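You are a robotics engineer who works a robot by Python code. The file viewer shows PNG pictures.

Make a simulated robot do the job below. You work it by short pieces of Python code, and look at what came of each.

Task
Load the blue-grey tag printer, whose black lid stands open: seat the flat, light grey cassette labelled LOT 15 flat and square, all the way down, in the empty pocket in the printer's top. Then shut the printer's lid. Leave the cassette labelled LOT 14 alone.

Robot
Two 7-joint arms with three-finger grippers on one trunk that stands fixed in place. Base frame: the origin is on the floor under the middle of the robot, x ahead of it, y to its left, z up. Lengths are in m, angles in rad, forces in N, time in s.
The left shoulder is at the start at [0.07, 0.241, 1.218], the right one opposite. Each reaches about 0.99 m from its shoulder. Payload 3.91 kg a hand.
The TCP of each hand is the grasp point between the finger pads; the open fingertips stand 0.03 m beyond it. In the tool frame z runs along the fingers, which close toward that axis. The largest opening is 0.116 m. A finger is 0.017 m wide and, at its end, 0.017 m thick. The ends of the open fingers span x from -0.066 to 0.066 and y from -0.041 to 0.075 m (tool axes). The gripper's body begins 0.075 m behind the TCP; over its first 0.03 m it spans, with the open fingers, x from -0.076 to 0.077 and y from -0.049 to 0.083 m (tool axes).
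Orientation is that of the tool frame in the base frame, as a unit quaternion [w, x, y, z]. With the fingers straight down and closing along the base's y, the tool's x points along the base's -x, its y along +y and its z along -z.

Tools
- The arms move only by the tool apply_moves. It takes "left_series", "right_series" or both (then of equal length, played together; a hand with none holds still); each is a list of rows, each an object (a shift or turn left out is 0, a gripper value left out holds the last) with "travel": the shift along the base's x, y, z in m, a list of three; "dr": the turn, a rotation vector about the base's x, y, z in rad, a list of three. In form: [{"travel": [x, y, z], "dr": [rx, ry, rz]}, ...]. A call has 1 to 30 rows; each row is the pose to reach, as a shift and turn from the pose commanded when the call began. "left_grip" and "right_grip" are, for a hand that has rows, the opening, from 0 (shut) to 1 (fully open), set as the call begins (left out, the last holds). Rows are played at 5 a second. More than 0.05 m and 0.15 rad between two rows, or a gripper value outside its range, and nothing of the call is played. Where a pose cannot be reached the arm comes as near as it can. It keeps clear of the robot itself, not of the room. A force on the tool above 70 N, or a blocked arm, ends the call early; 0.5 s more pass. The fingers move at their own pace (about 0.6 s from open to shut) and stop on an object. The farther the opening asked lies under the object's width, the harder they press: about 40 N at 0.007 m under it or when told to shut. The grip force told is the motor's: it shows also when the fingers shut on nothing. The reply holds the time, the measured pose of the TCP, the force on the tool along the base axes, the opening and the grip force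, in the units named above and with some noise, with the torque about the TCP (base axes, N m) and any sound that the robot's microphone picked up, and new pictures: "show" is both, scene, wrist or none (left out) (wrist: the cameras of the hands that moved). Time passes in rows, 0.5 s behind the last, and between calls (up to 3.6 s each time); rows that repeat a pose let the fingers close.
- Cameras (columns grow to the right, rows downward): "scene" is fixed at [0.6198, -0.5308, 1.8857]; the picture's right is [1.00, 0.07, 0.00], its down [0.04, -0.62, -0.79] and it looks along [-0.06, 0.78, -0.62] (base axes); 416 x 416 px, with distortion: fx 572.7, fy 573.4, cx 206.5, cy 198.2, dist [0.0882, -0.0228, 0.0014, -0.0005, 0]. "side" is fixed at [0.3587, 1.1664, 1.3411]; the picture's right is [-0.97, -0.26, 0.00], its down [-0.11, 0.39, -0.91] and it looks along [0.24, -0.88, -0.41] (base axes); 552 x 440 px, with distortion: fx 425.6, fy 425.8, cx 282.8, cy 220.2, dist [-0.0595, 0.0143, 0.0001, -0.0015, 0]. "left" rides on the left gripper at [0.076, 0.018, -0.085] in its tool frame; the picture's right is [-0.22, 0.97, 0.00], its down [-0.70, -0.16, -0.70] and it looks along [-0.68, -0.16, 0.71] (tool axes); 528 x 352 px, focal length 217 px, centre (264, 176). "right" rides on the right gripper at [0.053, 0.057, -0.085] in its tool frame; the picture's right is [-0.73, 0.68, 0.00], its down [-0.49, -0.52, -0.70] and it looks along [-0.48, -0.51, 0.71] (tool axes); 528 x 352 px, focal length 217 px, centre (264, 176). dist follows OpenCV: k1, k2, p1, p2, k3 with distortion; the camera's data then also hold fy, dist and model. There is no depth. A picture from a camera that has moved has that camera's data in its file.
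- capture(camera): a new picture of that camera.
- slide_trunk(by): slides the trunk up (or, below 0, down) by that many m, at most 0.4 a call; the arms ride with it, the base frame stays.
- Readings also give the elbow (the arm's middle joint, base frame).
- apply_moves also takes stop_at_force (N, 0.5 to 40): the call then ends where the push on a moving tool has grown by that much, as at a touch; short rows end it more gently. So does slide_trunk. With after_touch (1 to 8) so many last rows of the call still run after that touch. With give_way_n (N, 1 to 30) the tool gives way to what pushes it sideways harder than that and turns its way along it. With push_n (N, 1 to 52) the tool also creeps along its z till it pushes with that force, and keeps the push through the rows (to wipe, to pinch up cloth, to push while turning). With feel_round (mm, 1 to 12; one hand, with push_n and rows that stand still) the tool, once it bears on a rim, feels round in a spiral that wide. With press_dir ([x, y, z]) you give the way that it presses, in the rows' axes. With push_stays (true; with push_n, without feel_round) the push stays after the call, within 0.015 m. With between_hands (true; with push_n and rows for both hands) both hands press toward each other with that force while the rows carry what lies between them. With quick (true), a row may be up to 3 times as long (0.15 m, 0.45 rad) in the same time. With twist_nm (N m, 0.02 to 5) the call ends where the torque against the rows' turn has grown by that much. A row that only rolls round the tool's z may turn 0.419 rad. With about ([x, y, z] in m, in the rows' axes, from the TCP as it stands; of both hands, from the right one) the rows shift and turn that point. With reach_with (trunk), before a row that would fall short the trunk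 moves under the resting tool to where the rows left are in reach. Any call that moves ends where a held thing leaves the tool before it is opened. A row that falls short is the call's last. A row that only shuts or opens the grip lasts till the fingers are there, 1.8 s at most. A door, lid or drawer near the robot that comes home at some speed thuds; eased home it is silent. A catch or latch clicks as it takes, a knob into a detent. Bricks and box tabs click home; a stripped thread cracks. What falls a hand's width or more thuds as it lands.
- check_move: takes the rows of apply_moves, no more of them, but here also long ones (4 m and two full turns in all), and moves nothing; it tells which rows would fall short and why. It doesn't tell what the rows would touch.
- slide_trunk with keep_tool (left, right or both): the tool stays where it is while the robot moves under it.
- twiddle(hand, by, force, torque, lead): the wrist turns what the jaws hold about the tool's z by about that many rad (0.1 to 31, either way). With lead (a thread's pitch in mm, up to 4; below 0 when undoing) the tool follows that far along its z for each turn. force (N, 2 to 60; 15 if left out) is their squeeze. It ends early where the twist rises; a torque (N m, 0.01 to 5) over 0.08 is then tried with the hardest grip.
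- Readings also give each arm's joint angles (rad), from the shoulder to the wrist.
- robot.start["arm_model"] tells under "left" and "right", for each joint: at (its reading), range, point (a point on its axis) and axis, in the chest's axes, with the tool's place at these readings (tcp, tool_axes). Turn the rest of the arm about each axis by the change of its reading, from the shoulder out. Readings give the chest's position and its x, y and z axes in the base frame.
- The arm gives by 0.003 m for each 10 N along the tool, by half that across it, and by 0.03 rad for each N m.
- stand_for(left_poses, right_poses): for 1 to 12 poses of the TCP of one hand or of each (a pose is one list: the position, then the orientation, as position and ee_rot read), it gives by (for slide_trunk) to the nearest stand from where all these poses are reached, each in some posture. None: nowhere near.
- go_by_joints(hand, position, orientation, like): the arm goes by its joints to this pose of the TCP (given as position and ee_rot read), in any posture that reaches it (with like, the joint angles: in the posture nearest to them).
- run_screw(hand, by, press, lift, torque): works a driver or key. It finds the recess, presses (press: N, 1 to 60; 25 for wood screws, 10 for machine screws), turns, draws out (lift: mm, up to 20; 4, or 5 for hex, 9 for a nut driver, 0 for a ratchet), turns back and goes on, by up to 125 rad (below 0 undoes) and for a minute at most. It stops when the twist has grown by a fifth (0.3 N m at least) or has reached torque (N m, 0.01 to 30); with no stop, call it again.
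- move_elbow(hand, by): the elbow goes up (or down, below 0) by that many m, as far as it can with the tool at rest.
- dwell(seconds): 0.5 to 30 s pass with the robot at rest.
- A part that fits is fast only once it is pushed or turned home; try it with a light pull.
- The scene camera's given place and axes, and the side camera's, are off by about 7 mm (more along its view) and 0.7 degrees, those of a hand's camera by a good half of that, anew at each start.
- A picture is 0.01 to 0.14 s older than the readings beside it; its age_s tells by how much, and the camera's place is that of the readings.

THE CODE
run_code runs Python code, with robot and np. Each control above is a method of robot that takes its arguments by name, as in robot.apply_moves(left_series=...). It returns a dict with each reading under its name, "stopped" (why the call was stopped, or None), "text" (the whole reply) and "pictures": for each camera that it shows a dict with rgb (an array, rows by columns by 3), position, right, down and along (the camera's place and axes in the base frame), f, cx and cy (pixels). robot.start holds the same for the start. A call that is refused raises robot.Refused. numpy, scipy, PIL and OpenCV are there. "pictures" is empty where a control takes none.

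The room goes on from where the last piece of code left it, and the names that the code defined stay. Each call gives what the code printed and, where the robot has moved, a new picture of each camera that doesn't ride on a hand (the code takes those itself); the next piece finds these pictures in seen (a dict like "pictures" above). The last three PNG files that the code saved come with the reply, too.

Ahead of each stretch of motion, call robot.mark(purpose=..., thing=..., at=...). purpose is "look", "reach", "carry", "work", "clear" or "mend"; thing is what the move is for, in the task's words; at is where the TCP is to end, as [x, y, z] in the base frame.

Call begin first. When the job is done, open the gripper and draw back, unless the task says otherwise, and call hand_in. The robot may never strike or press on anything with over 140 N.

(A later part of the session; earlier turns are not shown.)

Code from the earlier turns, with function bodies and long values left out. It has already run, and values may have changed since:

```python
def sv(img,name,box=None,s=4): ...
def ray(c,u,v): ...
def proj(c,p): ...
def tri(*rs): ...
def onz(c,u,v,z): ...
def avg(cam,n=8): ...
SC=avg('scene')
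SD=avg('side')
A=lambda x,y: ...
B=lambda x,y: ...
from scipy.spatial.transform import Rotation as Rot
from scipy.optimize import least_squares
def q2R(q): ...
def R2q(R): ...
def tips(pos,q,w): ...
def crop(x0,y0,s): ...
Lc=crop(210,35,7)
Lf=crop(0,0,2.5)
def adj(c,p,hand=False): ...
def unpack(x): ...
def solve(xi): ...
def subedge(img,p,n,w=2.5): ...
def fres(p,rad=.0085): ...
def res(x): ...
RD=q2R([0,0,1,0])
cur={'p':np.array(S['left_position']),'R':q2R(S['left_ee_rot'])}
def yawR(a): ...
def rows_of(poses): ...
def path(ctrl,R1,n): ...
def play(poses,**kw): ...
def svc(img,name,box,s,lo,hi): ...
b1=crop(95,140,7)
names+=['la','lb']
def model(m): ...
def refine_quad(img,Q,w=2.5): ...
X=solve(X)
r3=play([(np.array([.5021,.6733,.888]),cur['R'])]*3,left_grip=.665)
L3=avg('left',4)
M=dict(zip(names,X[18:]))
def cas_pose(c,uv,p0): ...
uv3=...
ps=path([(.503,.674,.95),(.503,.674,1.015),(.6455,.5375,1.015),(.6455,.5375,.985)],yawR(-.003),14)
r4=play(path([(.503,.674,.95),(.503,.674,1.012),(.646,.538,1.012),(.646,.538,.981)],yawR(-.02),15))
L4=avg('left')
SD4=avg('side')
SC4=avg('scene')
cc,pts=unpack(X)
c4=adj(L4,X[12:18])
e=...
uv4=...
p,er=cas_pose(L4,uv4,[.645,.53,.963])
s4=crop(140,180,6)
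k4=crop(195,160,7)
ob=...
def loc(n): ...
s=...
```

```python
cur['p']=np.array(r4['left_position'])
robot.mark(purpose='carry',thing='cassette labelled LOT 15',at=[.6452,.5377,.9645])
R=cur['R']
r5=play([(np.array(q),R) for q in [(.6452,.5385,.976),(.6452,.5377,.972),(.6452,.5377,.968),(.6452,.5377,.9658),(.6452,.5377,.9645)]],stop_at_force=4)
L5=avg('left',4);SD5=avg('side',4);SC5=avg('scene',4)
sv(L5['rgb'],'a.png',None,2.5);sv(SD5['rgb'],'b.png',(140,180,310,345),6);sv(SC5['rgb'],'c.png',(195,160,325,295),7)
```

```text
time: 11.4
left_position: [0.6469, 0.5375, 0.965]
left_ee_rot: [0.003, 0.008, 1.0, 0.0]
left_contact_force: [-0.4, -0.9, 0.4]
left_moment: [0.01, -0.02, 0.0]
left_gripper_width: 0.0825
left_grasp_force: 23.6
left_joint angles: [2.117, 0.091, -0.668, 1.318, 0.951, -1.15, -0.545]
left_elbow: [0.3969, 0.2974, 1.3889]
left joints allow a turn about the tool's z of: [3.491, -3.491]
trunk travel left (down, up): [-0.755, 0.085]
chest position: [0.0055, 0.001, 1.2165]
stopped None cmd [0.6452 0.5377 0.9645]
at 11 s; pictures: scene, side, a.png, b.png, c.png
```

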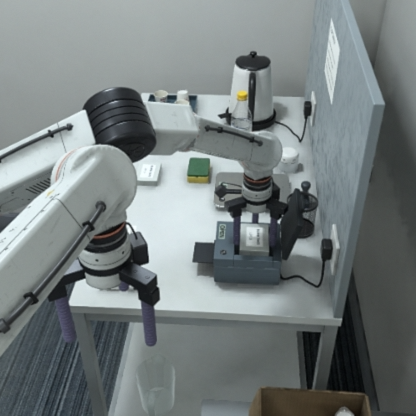

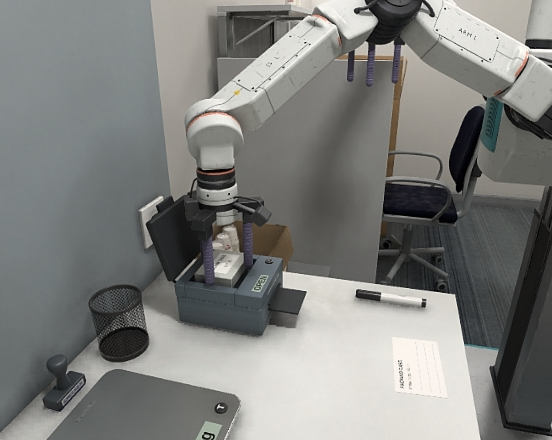

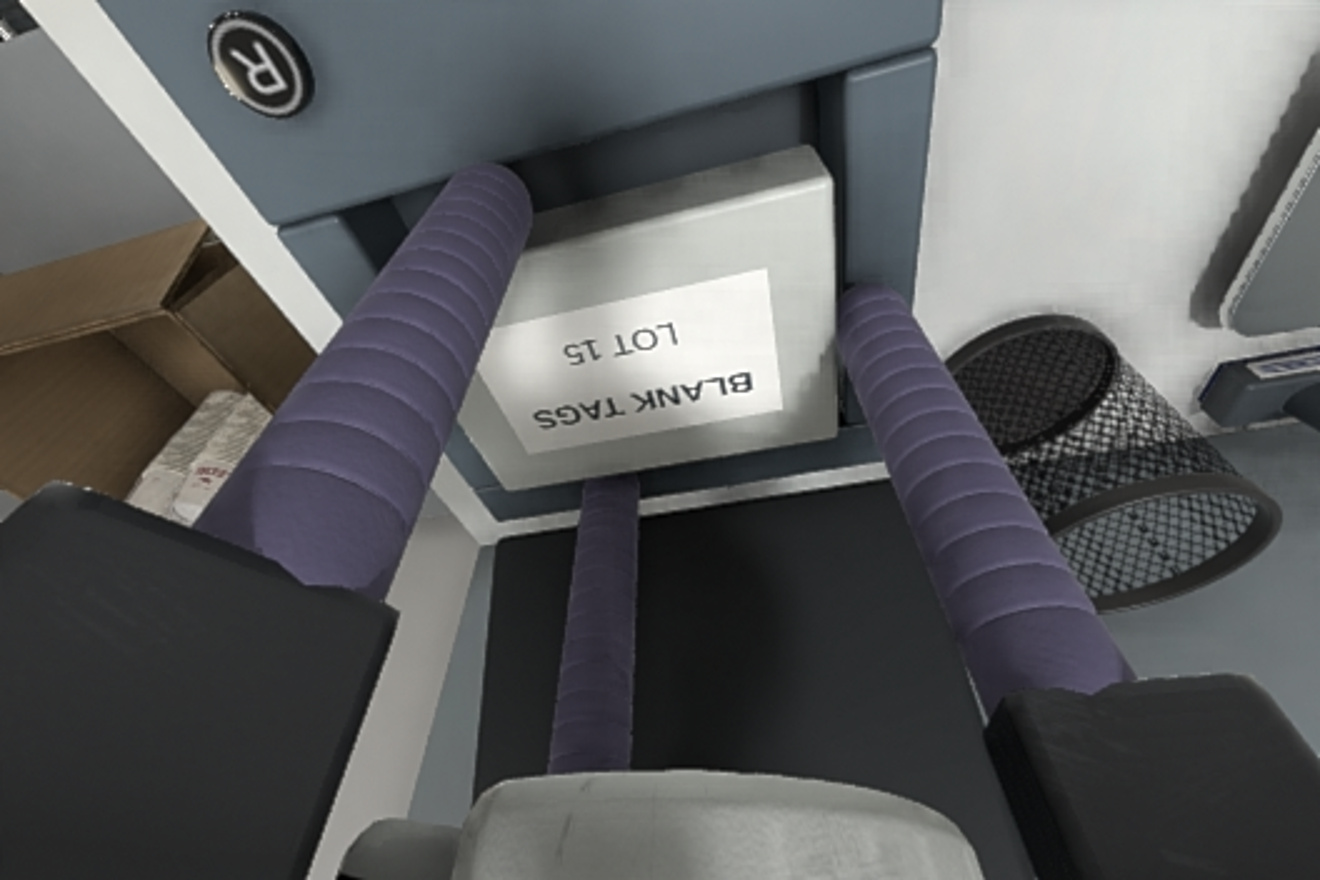

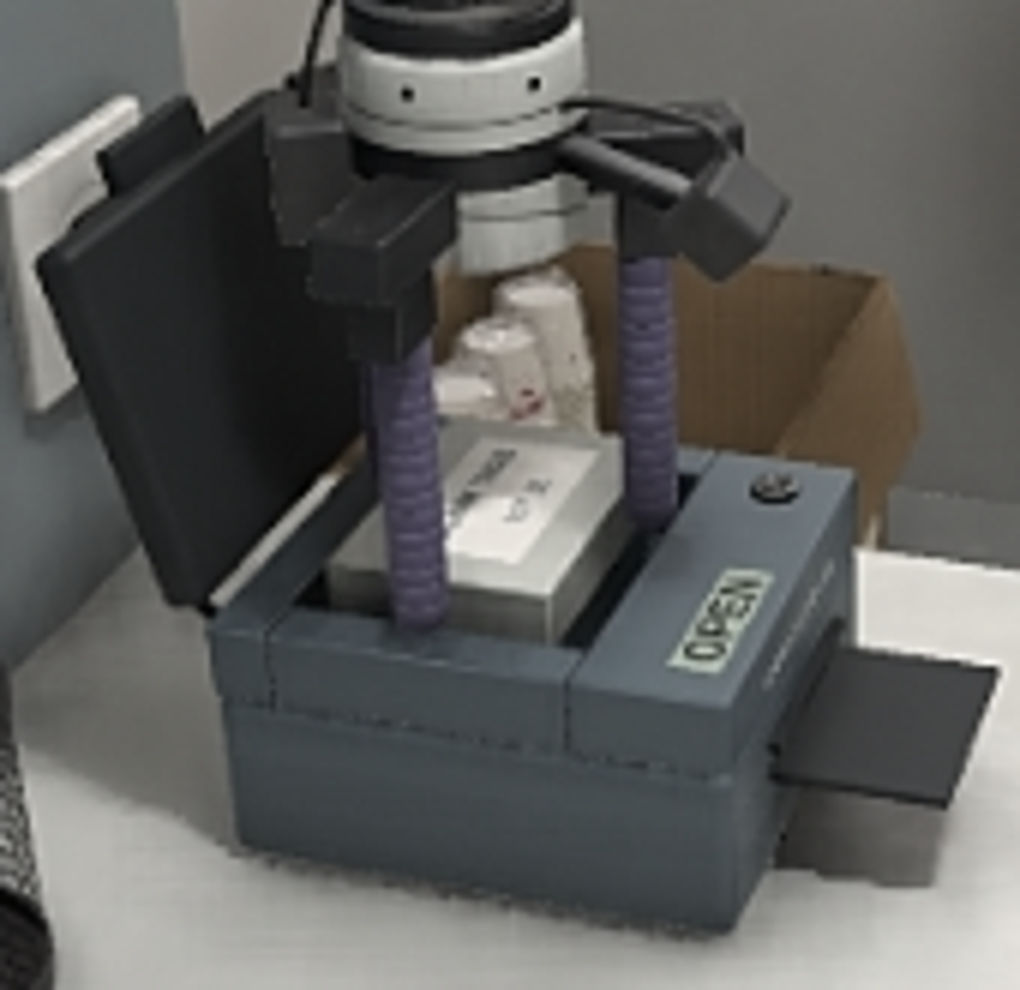

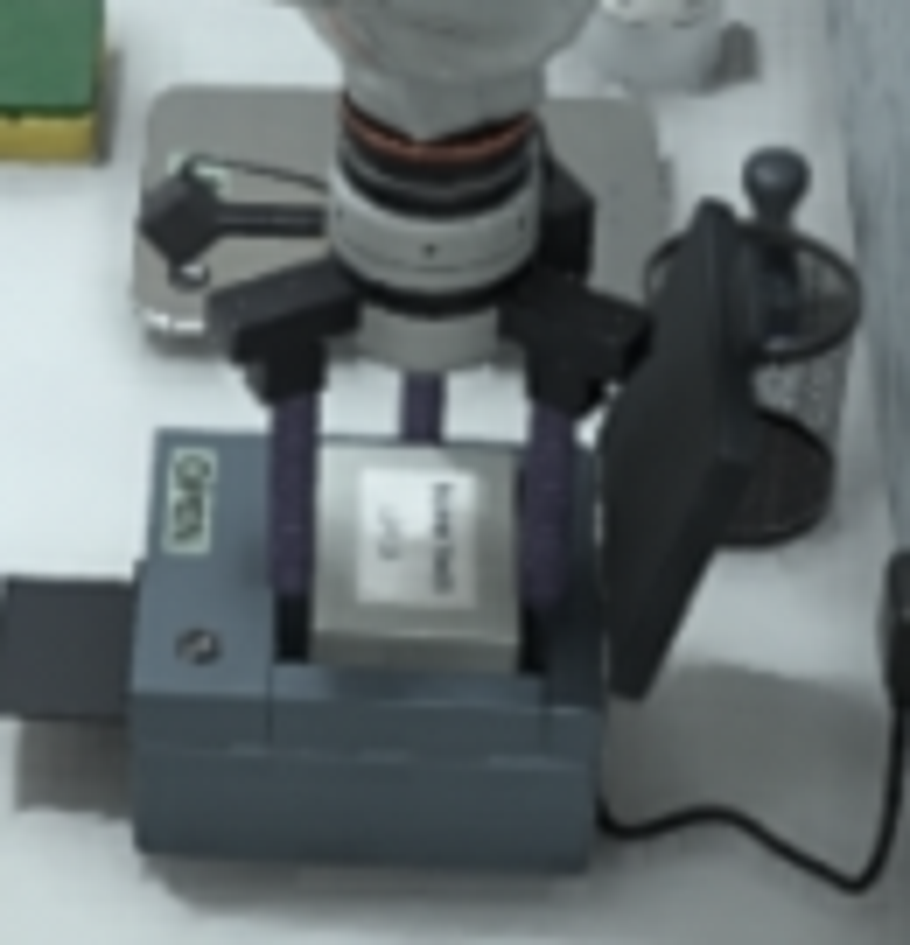

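```python
robot.mark(purpose='clear',thing='cassette labelled LOT 15',at=[.646,.5375,.965])
r6=play([(cur['p'],cur['R'])],left_grip=.82)
L6=avg('left');SD6=avg('side');SC6=avg('scene')
sv(L6['rgb'],'a.png',None,2.5);svc(SD6['rgb'],'b.png',(135,185,300,330),7,10,200);svc(SC6['rgb'],'c.png',(195,160,325,295),7,10,200)
```

```text
time: 12.3
left_position: [0.6454, 0.5373, 0.9648]
left_ee_rot: [0.0, 0.009, 1.0, -0.001]
left_contact_force: [0.0, 0.9, 1.4]
left_mean force: [-0.03, -0.11, 0.86]
left_moment: [-0.05, 0.0, 0.01]
left_gripper_width: 0.0954
left_grasp_force: 0.2
left_joint angles: [2.112, 0.094, -0.668, 1.309, 0.949, -1.161, -0.536]
left_elbow: [0.3995, 0.2954, 1.3837]
left joints allow a turn about the tool's z of: [3.491, -3.491]
trunk travel left (down, up): [-0.755, 0.085]
chest position: [0.0051, 0.001, 1.2166]
stopped None cmd [0.6452 0.5377 0.9645]
at 12 s; pictures: scene, side, a.png, b.png, c.png
```

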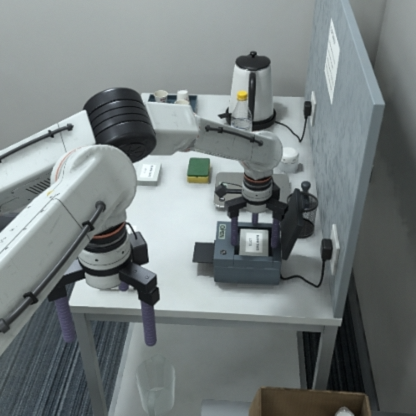

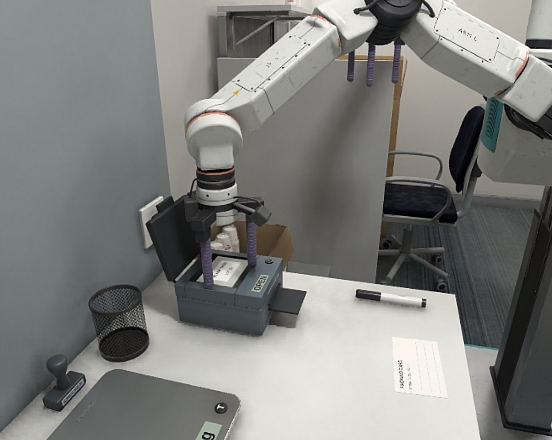

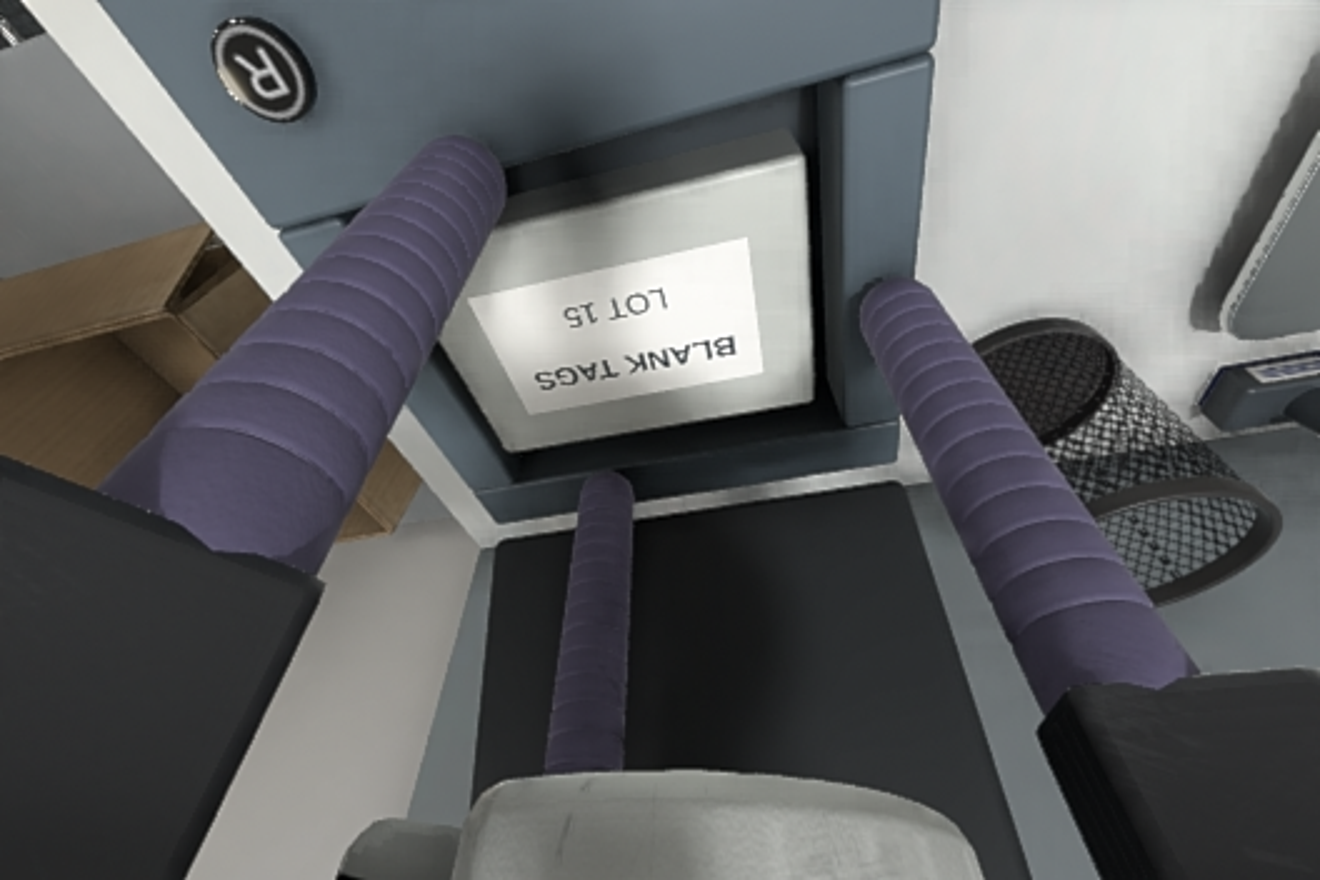

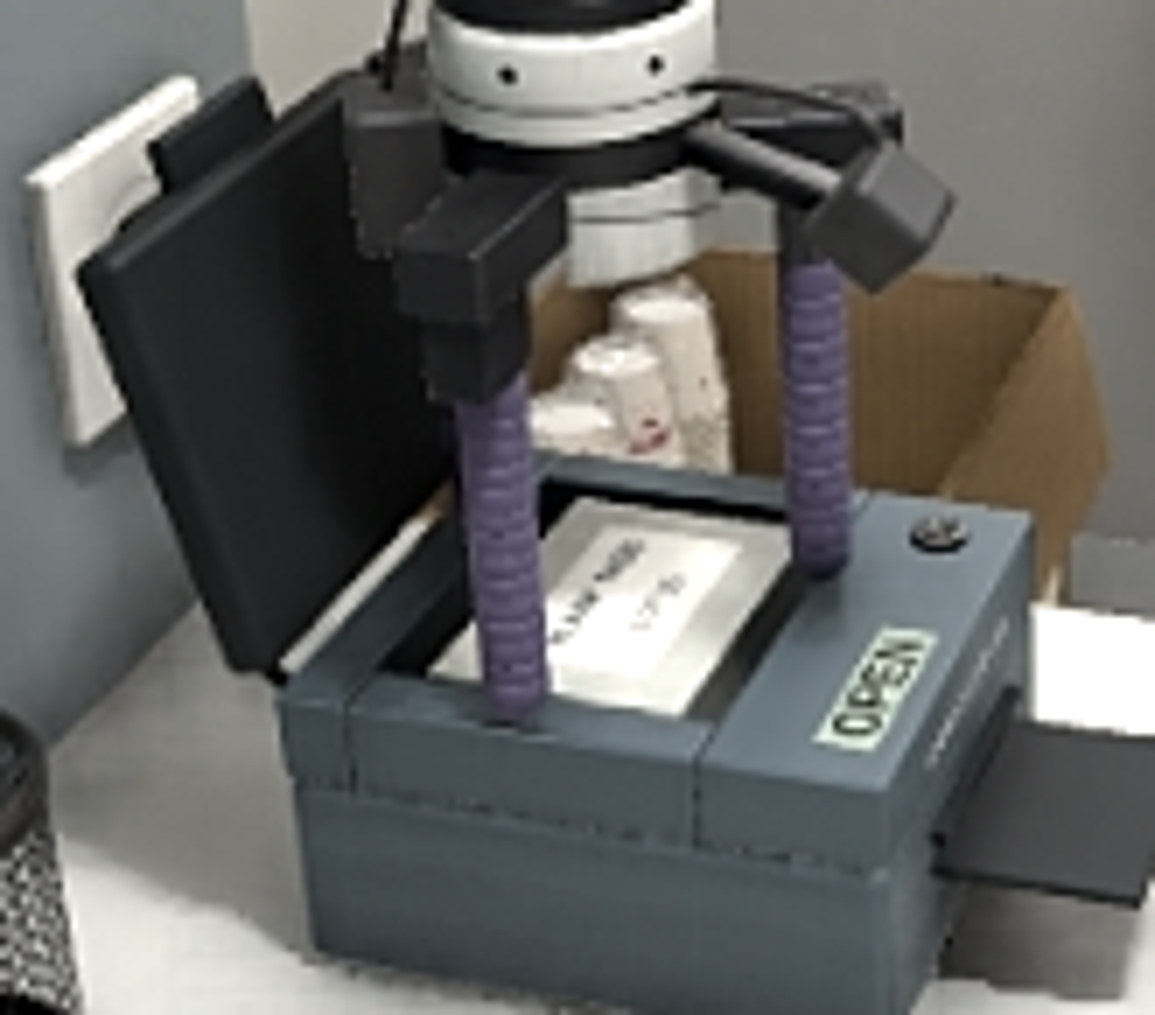

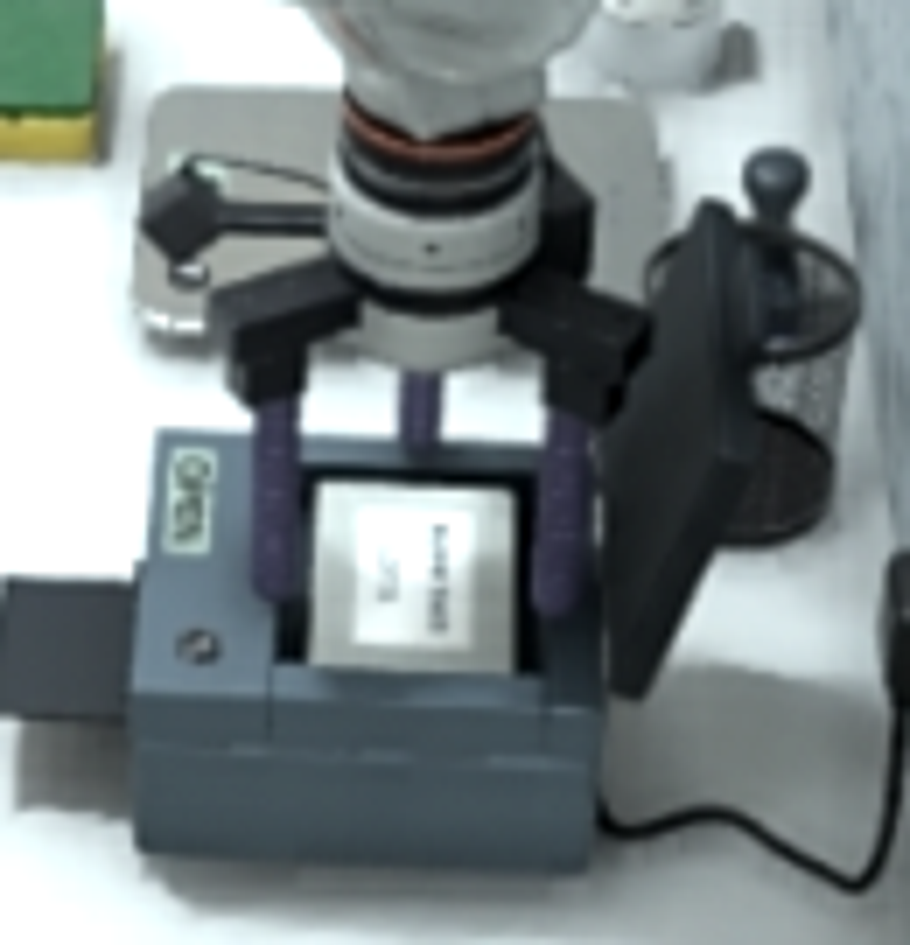

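```python
c6=adj(L6,X[12:18]);s6=crop(135,185,7)
uv6={n:np.array(Lf(*p)) for n,p in {'l--':(468,298),'l-+':(748,237),'l++':(763,372),'l+-':(530,415),'c-+':(804,153),'c++':(814,401),'c+-':(510,453)}.items()}
ob=[(c6,n,u) for n,u in uv6.items()]+[(cc['sd'],n,s6(*u)) for n,u in {'c-+':(681,714),'c++':(426,670),'c+-':(582,497)}.items()]+[(cc['sc'],n,k4(*u)) for n,u in {'c-+':(315,479),'c++':(512,488)}.items()]
s=least_squares(lambda p:np.ravel([proj(c,p[:3]+Rot.from_rotvec(p[3:]).apply(loc(n)))[0]-u for c,n,u in ob]),p,x_scale=.01)
print('cassette top',s.x,np.abs(s.fun).max(),'underside',s.x[2]-M['ch'],'floor',M['pz']-M['pd'])
print('lid bot +y inner',*tri(ray(c6,*Lf(905,481)),ray(c4,*Lf(879,447)),ray(cc['sd'],*s6(275,668)),ray(cc['l0'],*Lc(570,918))))
print('lid bot -y inner',*tri(ray(c6,*Lf(496,542)),ray(cc['l1'],*b1(370,1053)),ray(cc['sc'],*k4(610,692)),ray(cc['l0'],*Lc(228,970))))
print('lid top +y inner',*tri(ray(c4,*Lf(1003,862)),ray(cc['sd'],*s6(108,275)),ray(cc['sc'],*k4(702,200)),ray(cc['l0'],*Lc(608,1180))))
print('lid top +y outer',*tri(ray(cc['sd'],*s6(76,272)),ray(cc['sc'],*k4(730,207))))
print('lid top -y inner',*tri(ray(cc['sc'],*A(893,432)),ray(cc['sd'],*B(293,77))))
def ony(c,u,v,y):
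    o,d=ray(c,u,v);return o+d*(y-o[1])/d[1]
print('outer bot',ony(cc['sd'],*s6(230,670),.598),ony(cc['sc'],*k4(640,700),.461),'outer top',ony(cc['sd'],*s6(76,272),.598),ony(cc['sc'],*k4(757,462),.461))
print('tab +y',*tri(ray(cc['sd'],*B(134,128)),ray(cc['l0'],*Lc(490,1245))))
print('tab -y',*tri(ray(cc['sd'],*B(207,79)),ray(cc['l0'],*Lc(356,1260))))
svc(SD['rgb'],'a.png',(138,185,218,295),10,10,110);svc(SC['rgb'],'b.png',(265,178,325,272),11,15,110)
```

```text
cassette top [ 0.6457  0.5247  0.9313  0.0017 -0.0043 -0.0145] 0.9200538308733428 underside 0.9135311744070692 floor 0.9120017613149788
lid bot +y inner [0.711  0.5977 0.9429] [0.0012, 0.0009, 0.0007, 0.0011]
lid bot -y inner [0.7108 0.4598 0.9419] [0.0014, 0.0006, 0.0014, 0.001]
lid top +y inner [0.7412 0.5981 1.0477] [0.001, 0.0011, 0.0005, 0.0006]
lid top +y outer [0.7508 0.5969 1.0456] [0.0002, 0.0002]
lid top -y inner [0.7413 0.4579 1.0463] [0.0003, 0.0003]
outer bot [0.723  0.598  0.9402] [0.7222 0.461  0.9389] outer top [0.7502 0.598  1.0462] [0.7514 0.461  1.0451]
tab +y [0.7536 0.5529 1.0605] [0.0005, 0.0005]
tab -y [0.7513 0.5045 1.0611] [0.0007, 0.0007]
at 12 s; pictures: a.png, b.png
```

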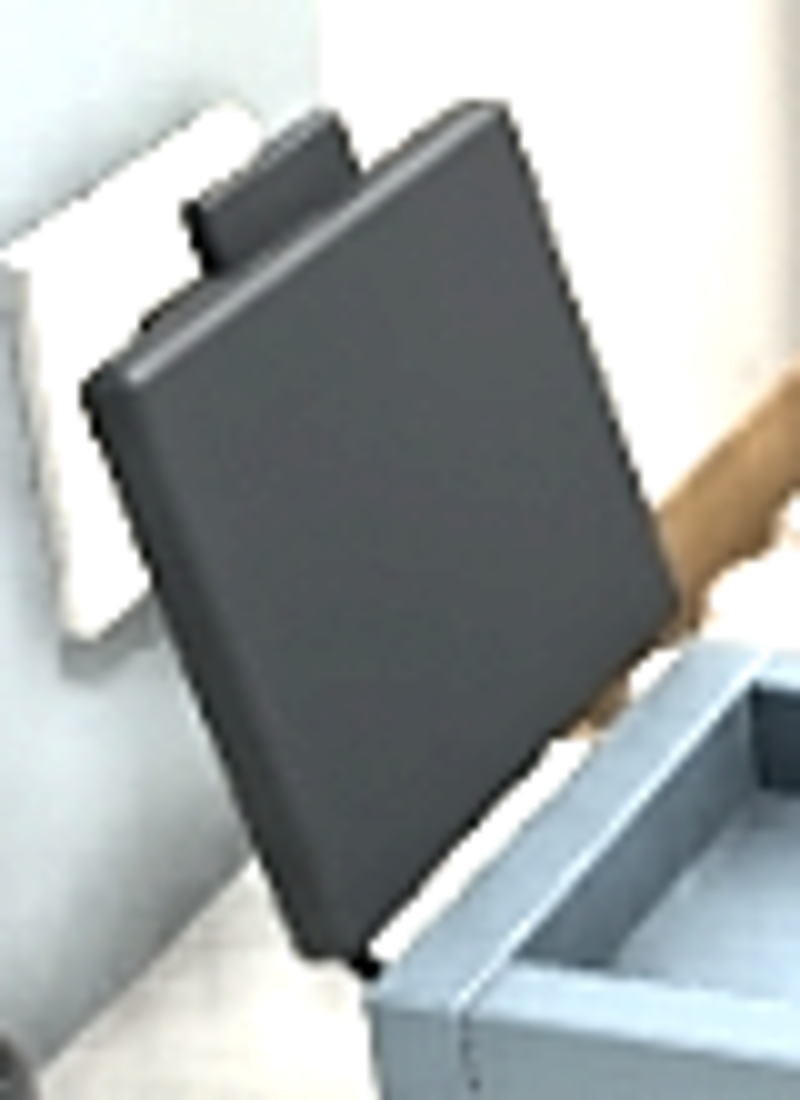

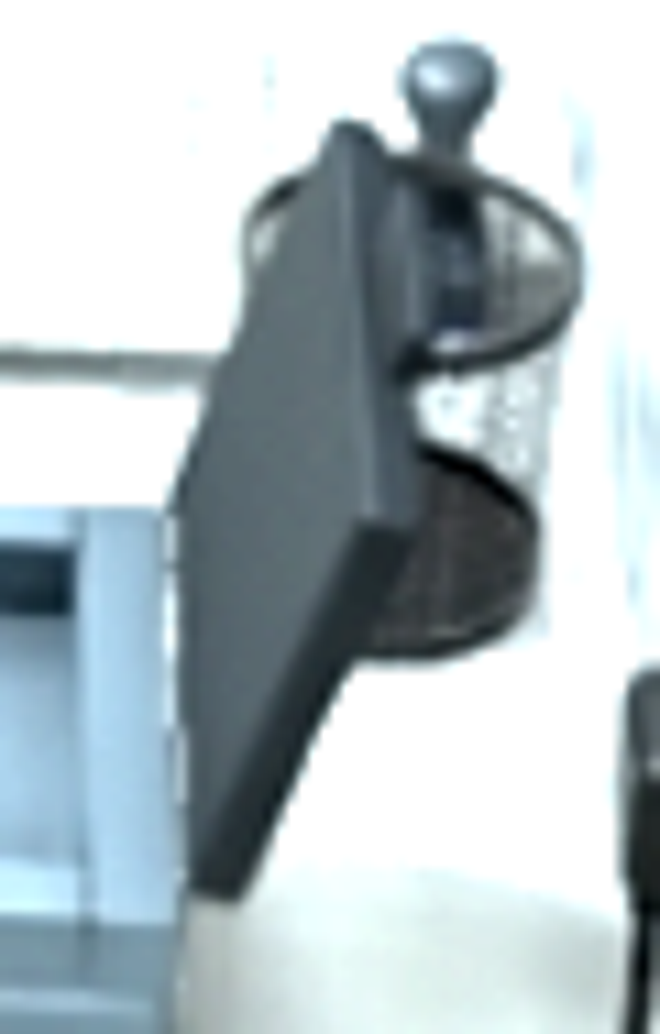

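```python
c5=adj(L5,X[12:18])
print('floor at +y wall',ony(c6,*Lf(816,110),.583),ony(c5,*Lf(816,110),.583),ony(c4,*Lf(789,110),.583))
H=np.array([.7135,.529,.938]);W=.053;rr=W/2+.0085
def lidax(th): return np.array([-np.cos(th),0,np.sin(th)]),np.array([np.sin(th),0,np.cos(th)])
def handR(t): return Rot.from_euler('y',-t)*yawR(-np.pi/6)
offs=np.array([[0,rr,.0215],[.866*rr,-.5*rr,.0215],[-.866*rr,-.5*rr,.0215]]);rear=(offs[0]+offs[2])/2
def pose_from_rear(P,t):
    R=handR(t);return np.array(P)-R.apply(rear),R
def clear(p,R,th):
    u,n=lidax(th);out=[]
    for o in offs:
        Q=p+R.apply(o-np.outer(np.linspace(0,.1,101),[0,0,1]))-H
        Lq=np.c_[Q@u,Q[:,1],Q@n];d=[]
        for lo,hi in(([.003,-.069,-.0037],[.113,.069,.0068]),([.113,-.025,.001],[.130,.025,.0068])):
            d.append(np.linalg.norm(np.maximum(np.maximum(lo-Lq,Lq-hi),0),axis=1).min()-.0085)
        out.append(min(d))
    return np.array(out)
th0=np.radians(106);u,n=lidax(th0)
print('model inner top',H+.113*u-.0037*n,'outer top',H+.113*u+.0068*n,'tab',H+.13*u+.004*n)
t0=np.radians(9)
pe,Re=pose_from_rear([.7745,.529,1.044],t0);print(pe,Re.apply([0,0,1]),pe+Re.apply(offs))
cur['p']=np.array(r6['left_position']);cur['R']=q2R(r6['left_ee_rot'])
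ps=path([(.645,.537,1.03),(.69,.531,1.118),(.749,.529,1.122),pe],Re,14)
allp=[(cur['p'],cur['R'])]+ps
for (a,Ra),(b,Rb) in zip(allp,allp[1:]): print(b,clear((a+b)/2,Rb,th0),clear(b,Rb,th0))
def arc(deg,t,uu=.094,nn=.0153):
    u,n=lidax(np.radians(deg));return pose_from_rear(H+uu*u+nn*n,np.radians(t))
ar=[arc(d,t) for d,t in((90,9),(70,9),(45,9),(20,5),(0,0))]
print(robot.check_move(left_series=rows_of(ps+ar))['text'])
```

```text
floor at +y wall [0.6148 0.583  0.8958] [0.6144 0.583  0.904 ] [0.6162 0.583  0.9041]
model inner top [0.7411 0.529  1.0476] outer top [0.7512 0.529  1.0447] tab [0.7532 0.529  1.0619]
[0.7539 0.529  1.0625] [ 0.1564  0.     -0.9877] [[0.7745 0.5593 1.044 ]
 [0.7226 0.529  1.0358]
 [0.7745 0.4987 1.044 ]]
[0.6454 0.5373 0.9681] [0.056  0.0876 0.0271] [0.0561 0.0877 0.0273]
[0.6455 0.5372 0.9777] [0.0558 0.0881 0.0284] [0.0566 0.0886 0.0296]
[0.6464 0.537  0.9931] [0.0571 0.0898 0.0318] [0.0588 0.0914 0.0335]
[0.6487 0.5366 1.0135] [0.0589 0.0932 0.0358] [0.0606 0.0949 0.0375]
[0.6537 0.5359 1.0376] [0.0597 0.096  0.0392] [0.0606 0.0969 0.0401]
[0.6626 0.5347 1.0635] [0.0579 0.0963 0.0404] [0.0572 0.0956 0.0397]
[0.6761 0.533  1.0889] [0.0521 0.0925 0.0378] [0.0494 0.0895 0.0359]
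[0.6952 0.5312 1.1103] [0.0444 0.0832 0.0348] [0.0428 0.0782 0.0327]
[0.7204 0.53   1.12  ] [0.0351 0.0693 0.0297] [0.0328 0.0612 0.0302]
[0.7412 0.5293 1.1092] [0.0251 0.0491 0.0248] [0.0208 0.0374 0.022 ]
[0.7494 0.5291 1.0904] [0.0138 0.0293 0.0148] [0.0087 0.0201 0.0107]
[0.7524 0.529  1.0753] [0.0077 0.0148 0.0088] [0.008  0.0111 0.0091]
[0.7536 0.529  1.0657] [0.0083 0.0091 0.0086] [0.0082 0.0072 0.0085]
[0.7539 0.529  1.0625] [0.0082 0.0065 0.0082] [0.0081 0.006  0.0081]
every row is in reach
at 12 s; pictures: scene, side
```

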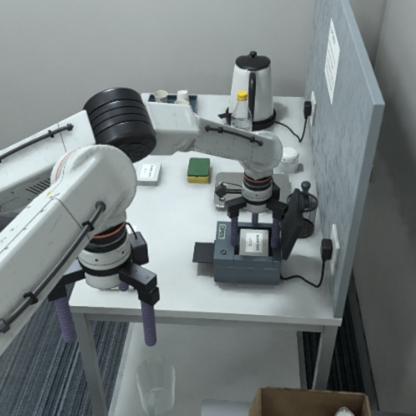

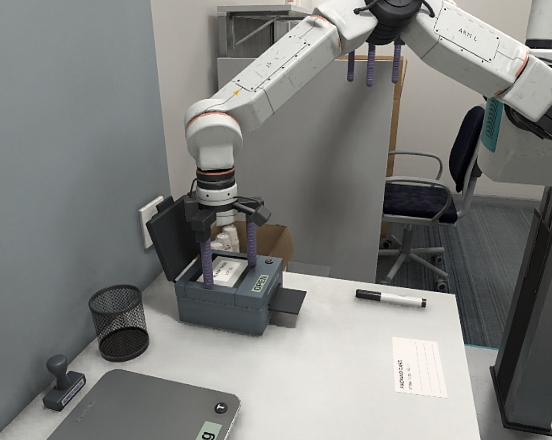

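```python
fl=[ony(c4,*Lf(409,200),.4768)[2],ony(c5,*Lf(400,215),.4768)[2],tri(ray(cc['l1'],*b1(436,862)),ray(cc['sd'],*B(418,418)))[0][2]]
print('floor',fl)
if abs(np.mean(fl)-.9135)<.003:
    robot.mark(purpose='reach',thing="printer's lid",at=pe.tolist())
    r7=play(ps,left_grip=W/.116)
    L7=avg('left',4);SD7=avg('side',4);SC7=avg('scene',4)
    sv(L7['rgb'],'a.png',None,2);sv(SD7['rgb'],'b.png',(100,90,310,345),4);sv(SC7['rgb'],'c.png',(195,100,365,295),5)
```

```text
floor [np.float64(0.9120363644075813), np.float64(0.9136286978276054), np.float64(0.9111804103755489)]
time: 15.4
left_position: [0.7554, 0.5293, 1.0632]
left_ee_rot: [0.077, 0.258, 0.963, 0.018]
left_contact_force: [0.8, 1.1, 0.0]
left_moment: [0.01, 0.01, 0.02]
left_gripper_width: 0.0525
left_grasp_force: 0.1
left_joint angles: [2.121, 0.18, -0.572, 0.934, 0.894, -1.325, -0.791]
left_elbow: [0.3891, 0.3248, 1.3855]
left joints allow a turn about the tool's z of: [2.793, -3.84]
trunk travel left (down, up): [-0.755, 0.085]
chest position: [0.0056, 0.0013, 1.2169]
stopped None cmd [0.7539 0.529  1.0625]
at 15 s; pictures: scene, side, a.png, b.png, c.png
```

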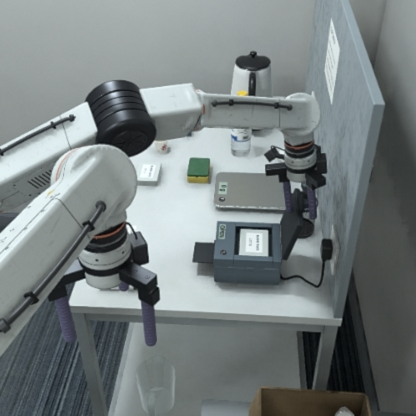

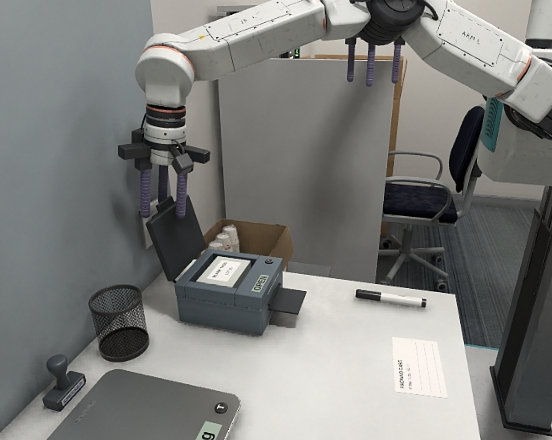

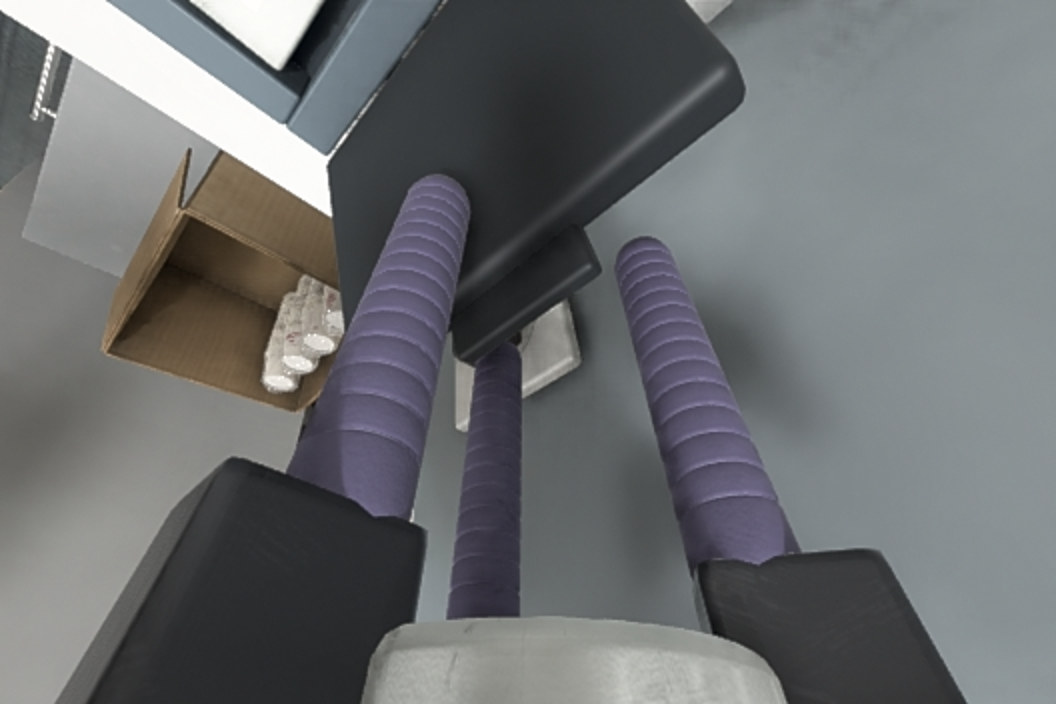

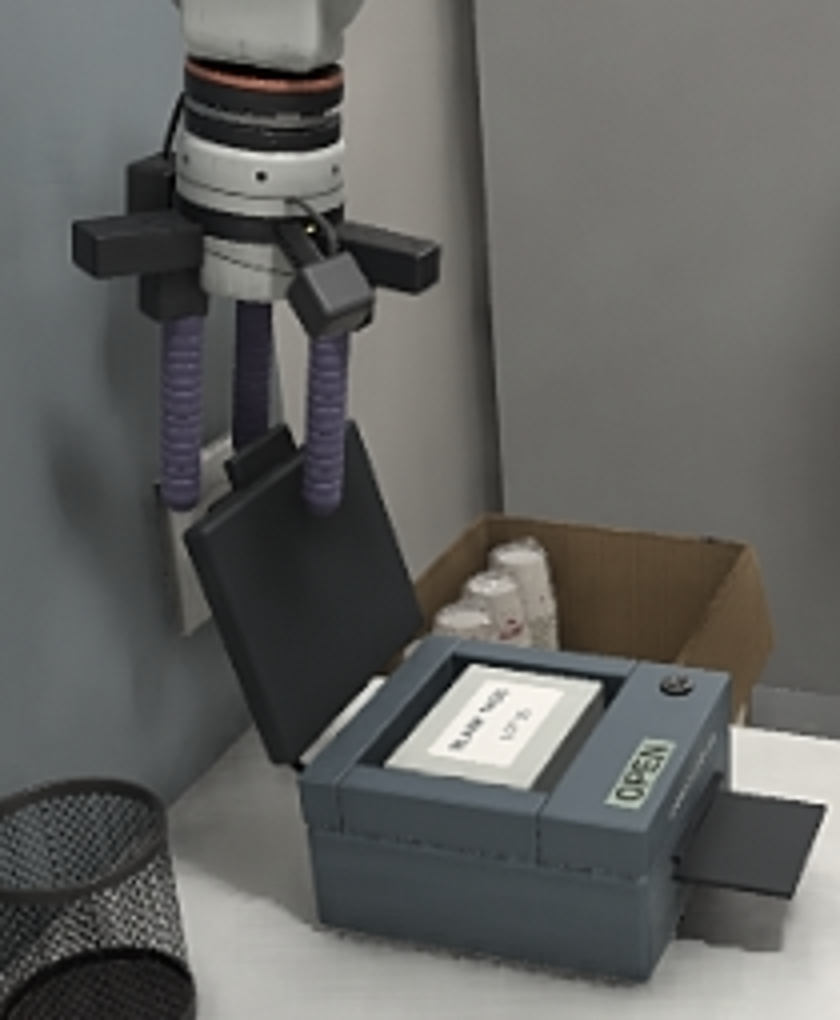

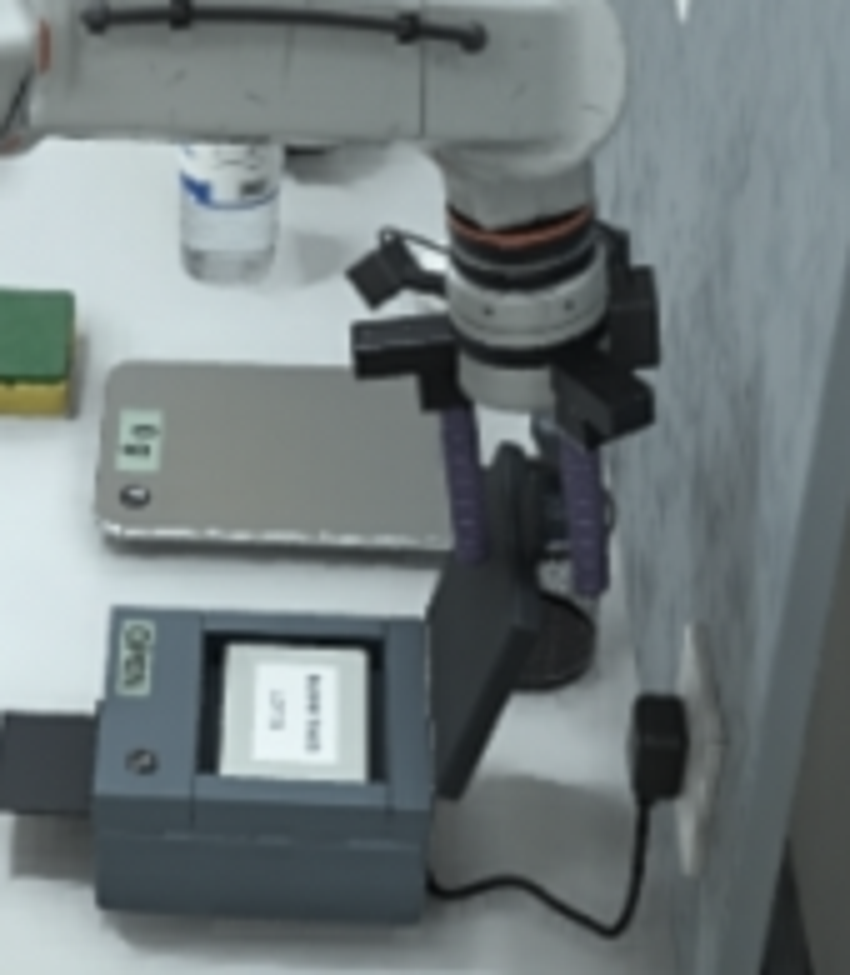

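```python
def free_range(p,R,d0):
    ds=np.arange(max(d0-30,0),d0+12,.5);ok=[d for d in ds if clear(p,R,np.radians(d)).min()>-.0002]
    if not ok: return None
    g=np.split(np.array(ok),np.where(np.diff(ok)>.6)[0]+1)
    return [(float(a[0]),float(a[-1])) for a in g]
N=12;e=(1-np.cos(np.pi*np.arange(1,N+1)/N))/2
rel=np.array([.7745,.529,1.044])-H;u0=np.sqrt(rel@rel-.0153**2);d0=np.degrees(np.arctan2(rel[2],-rel[0])-np.arctan2(.0153,u0));print(u0,d0)
ar=[];good=True
for a in e:
    d=d0+(35-d0)*a;uu=np.interp(d,[35,70,95,d0],[.095,.095,.101,u0])
    ar.append(arc(d,9,uu));fr=free_range(*ar[-1],d);print(round(d,1),ar[-1][0],fr)
    good&=fr is not None and fr[-1][1]-fr[-1][0]>=3
if good:
    robot.mark(purpose='work',thing="printer's lid",at=arc(0,0,.096)[0].tolist())
    r8=play(ar)
    L8=avg('left',4);SD8=avg('side',4);SC8=avg('scene',4)
    sv(L8['rgb'],'a.png',None,2);svc(SD8['rgb'],'b.png',(150,170,310,345),6,10,170);svc(SC8['rgb'],'c.png',(195,160,325,295),7,10,170)
```

```text
0.12133799899454423 112.73248046788046
111.4 [0.7508 0.529  1.0625] [(81.40814544665838, 83.40814544665838), (100.90814544665838, 108.90814544665838), (122.40814544665838, 122.90814544665838)]
107.5 [0.7422 0.529  1.0619] [(77.52539162612132, 79.52539162612132), (96.02539162612132, 104.52539162612132)]
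101.3 [0.7292 0.529  1.0597] [(71.3488222625848, 71.3488222625848), (88.3488222625848, 98.3488222625848)]
93.3 [0.7139 0.529  1.056 ] [(79.29936035091035, 91.29936035091035)]
83.9 [0.6977 0.529  1.0559] [(53.92556341801381, 53.92556341801381), (70.92556341801381, 83.42556341801381)]
73.9 [0.6809 0.529  1.0529] [(43.86624023394023, 45.86624023394023), (62.36624023394023, 73.86624023394023)]
63.8 [0.6646 0.529  1.0485] [(33.80691704986665, 38.80691704986665), (54.30691704986665, 63.80691704986665)]
54.4 [0.65   0.529  1.0427] [(24.433120116970123, 31.933120116970123), (46.43312011697012, 54.43312011697012)]
46.4 [0.6384 0.529  1.0358] [(16.383658205295674, 26.883658205295674), (39.883658205295674, 46.383658205295674)]
40.2 [0.6302 0.529  1.0295] [(10.207088841759145, 22.707088841759145), (34.207088841759145, 40.207088841759145)]
36.3 [0.6254 0.529  1.0251] [(6.324335021222083, 20.324335021222083), (30.324335021222083, 36.32433502122208)]
35.0 [0.6238 0.529  1.0235] [(5.0, 19.5), (29.0, 35.0)]
at 15 s; pictures: none, as the robot has not moved
```

```python
robot.mark(purpose='work',thing="printer's lid",at=arc(0,0,.096)[0].tolist())
r8=play(ar)
L8=avg('left',4);SD8=avg('side',4);SC8=avg('scene',4)
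sv(L8['rgb'],'a.png',None,2);svc(SD8['rgb'],'b.png',(150,170,310,345),6,10,170);svc(SC8['rgb'],'c.png',(195,160,325,295),7,10,170)
```

```text
time: 18.0
left_position: [0.625, 0.5287, 1.0227]
left_ee_rot: [0.079, 0.258, 0.963, 0.019]
left_contact_force: [-0.1, -0.2, -1.0]
left_moment: [-0.01, -0.01, -0.01]
left_gripper_width: 0.0525
left_grasp_force: 0.0
left_joint angles: [2.356, 0.096, -0.63, 1.548, 0.892, -0.967, -1.194]
left_elbow: [0.3485, 0.2968, 1.457]
left joints allow a turn about the tool's z of: [2.967, -4.189]
trunk travel left (down, up): [-0.755, 0.085]
chest position: [0.0045, 0.0015, 1.2178]
stopped None cmd [0.6238 0.529  1.0235]
at 18 s; pictures: scene, side, a.png, b.png, c.png
```

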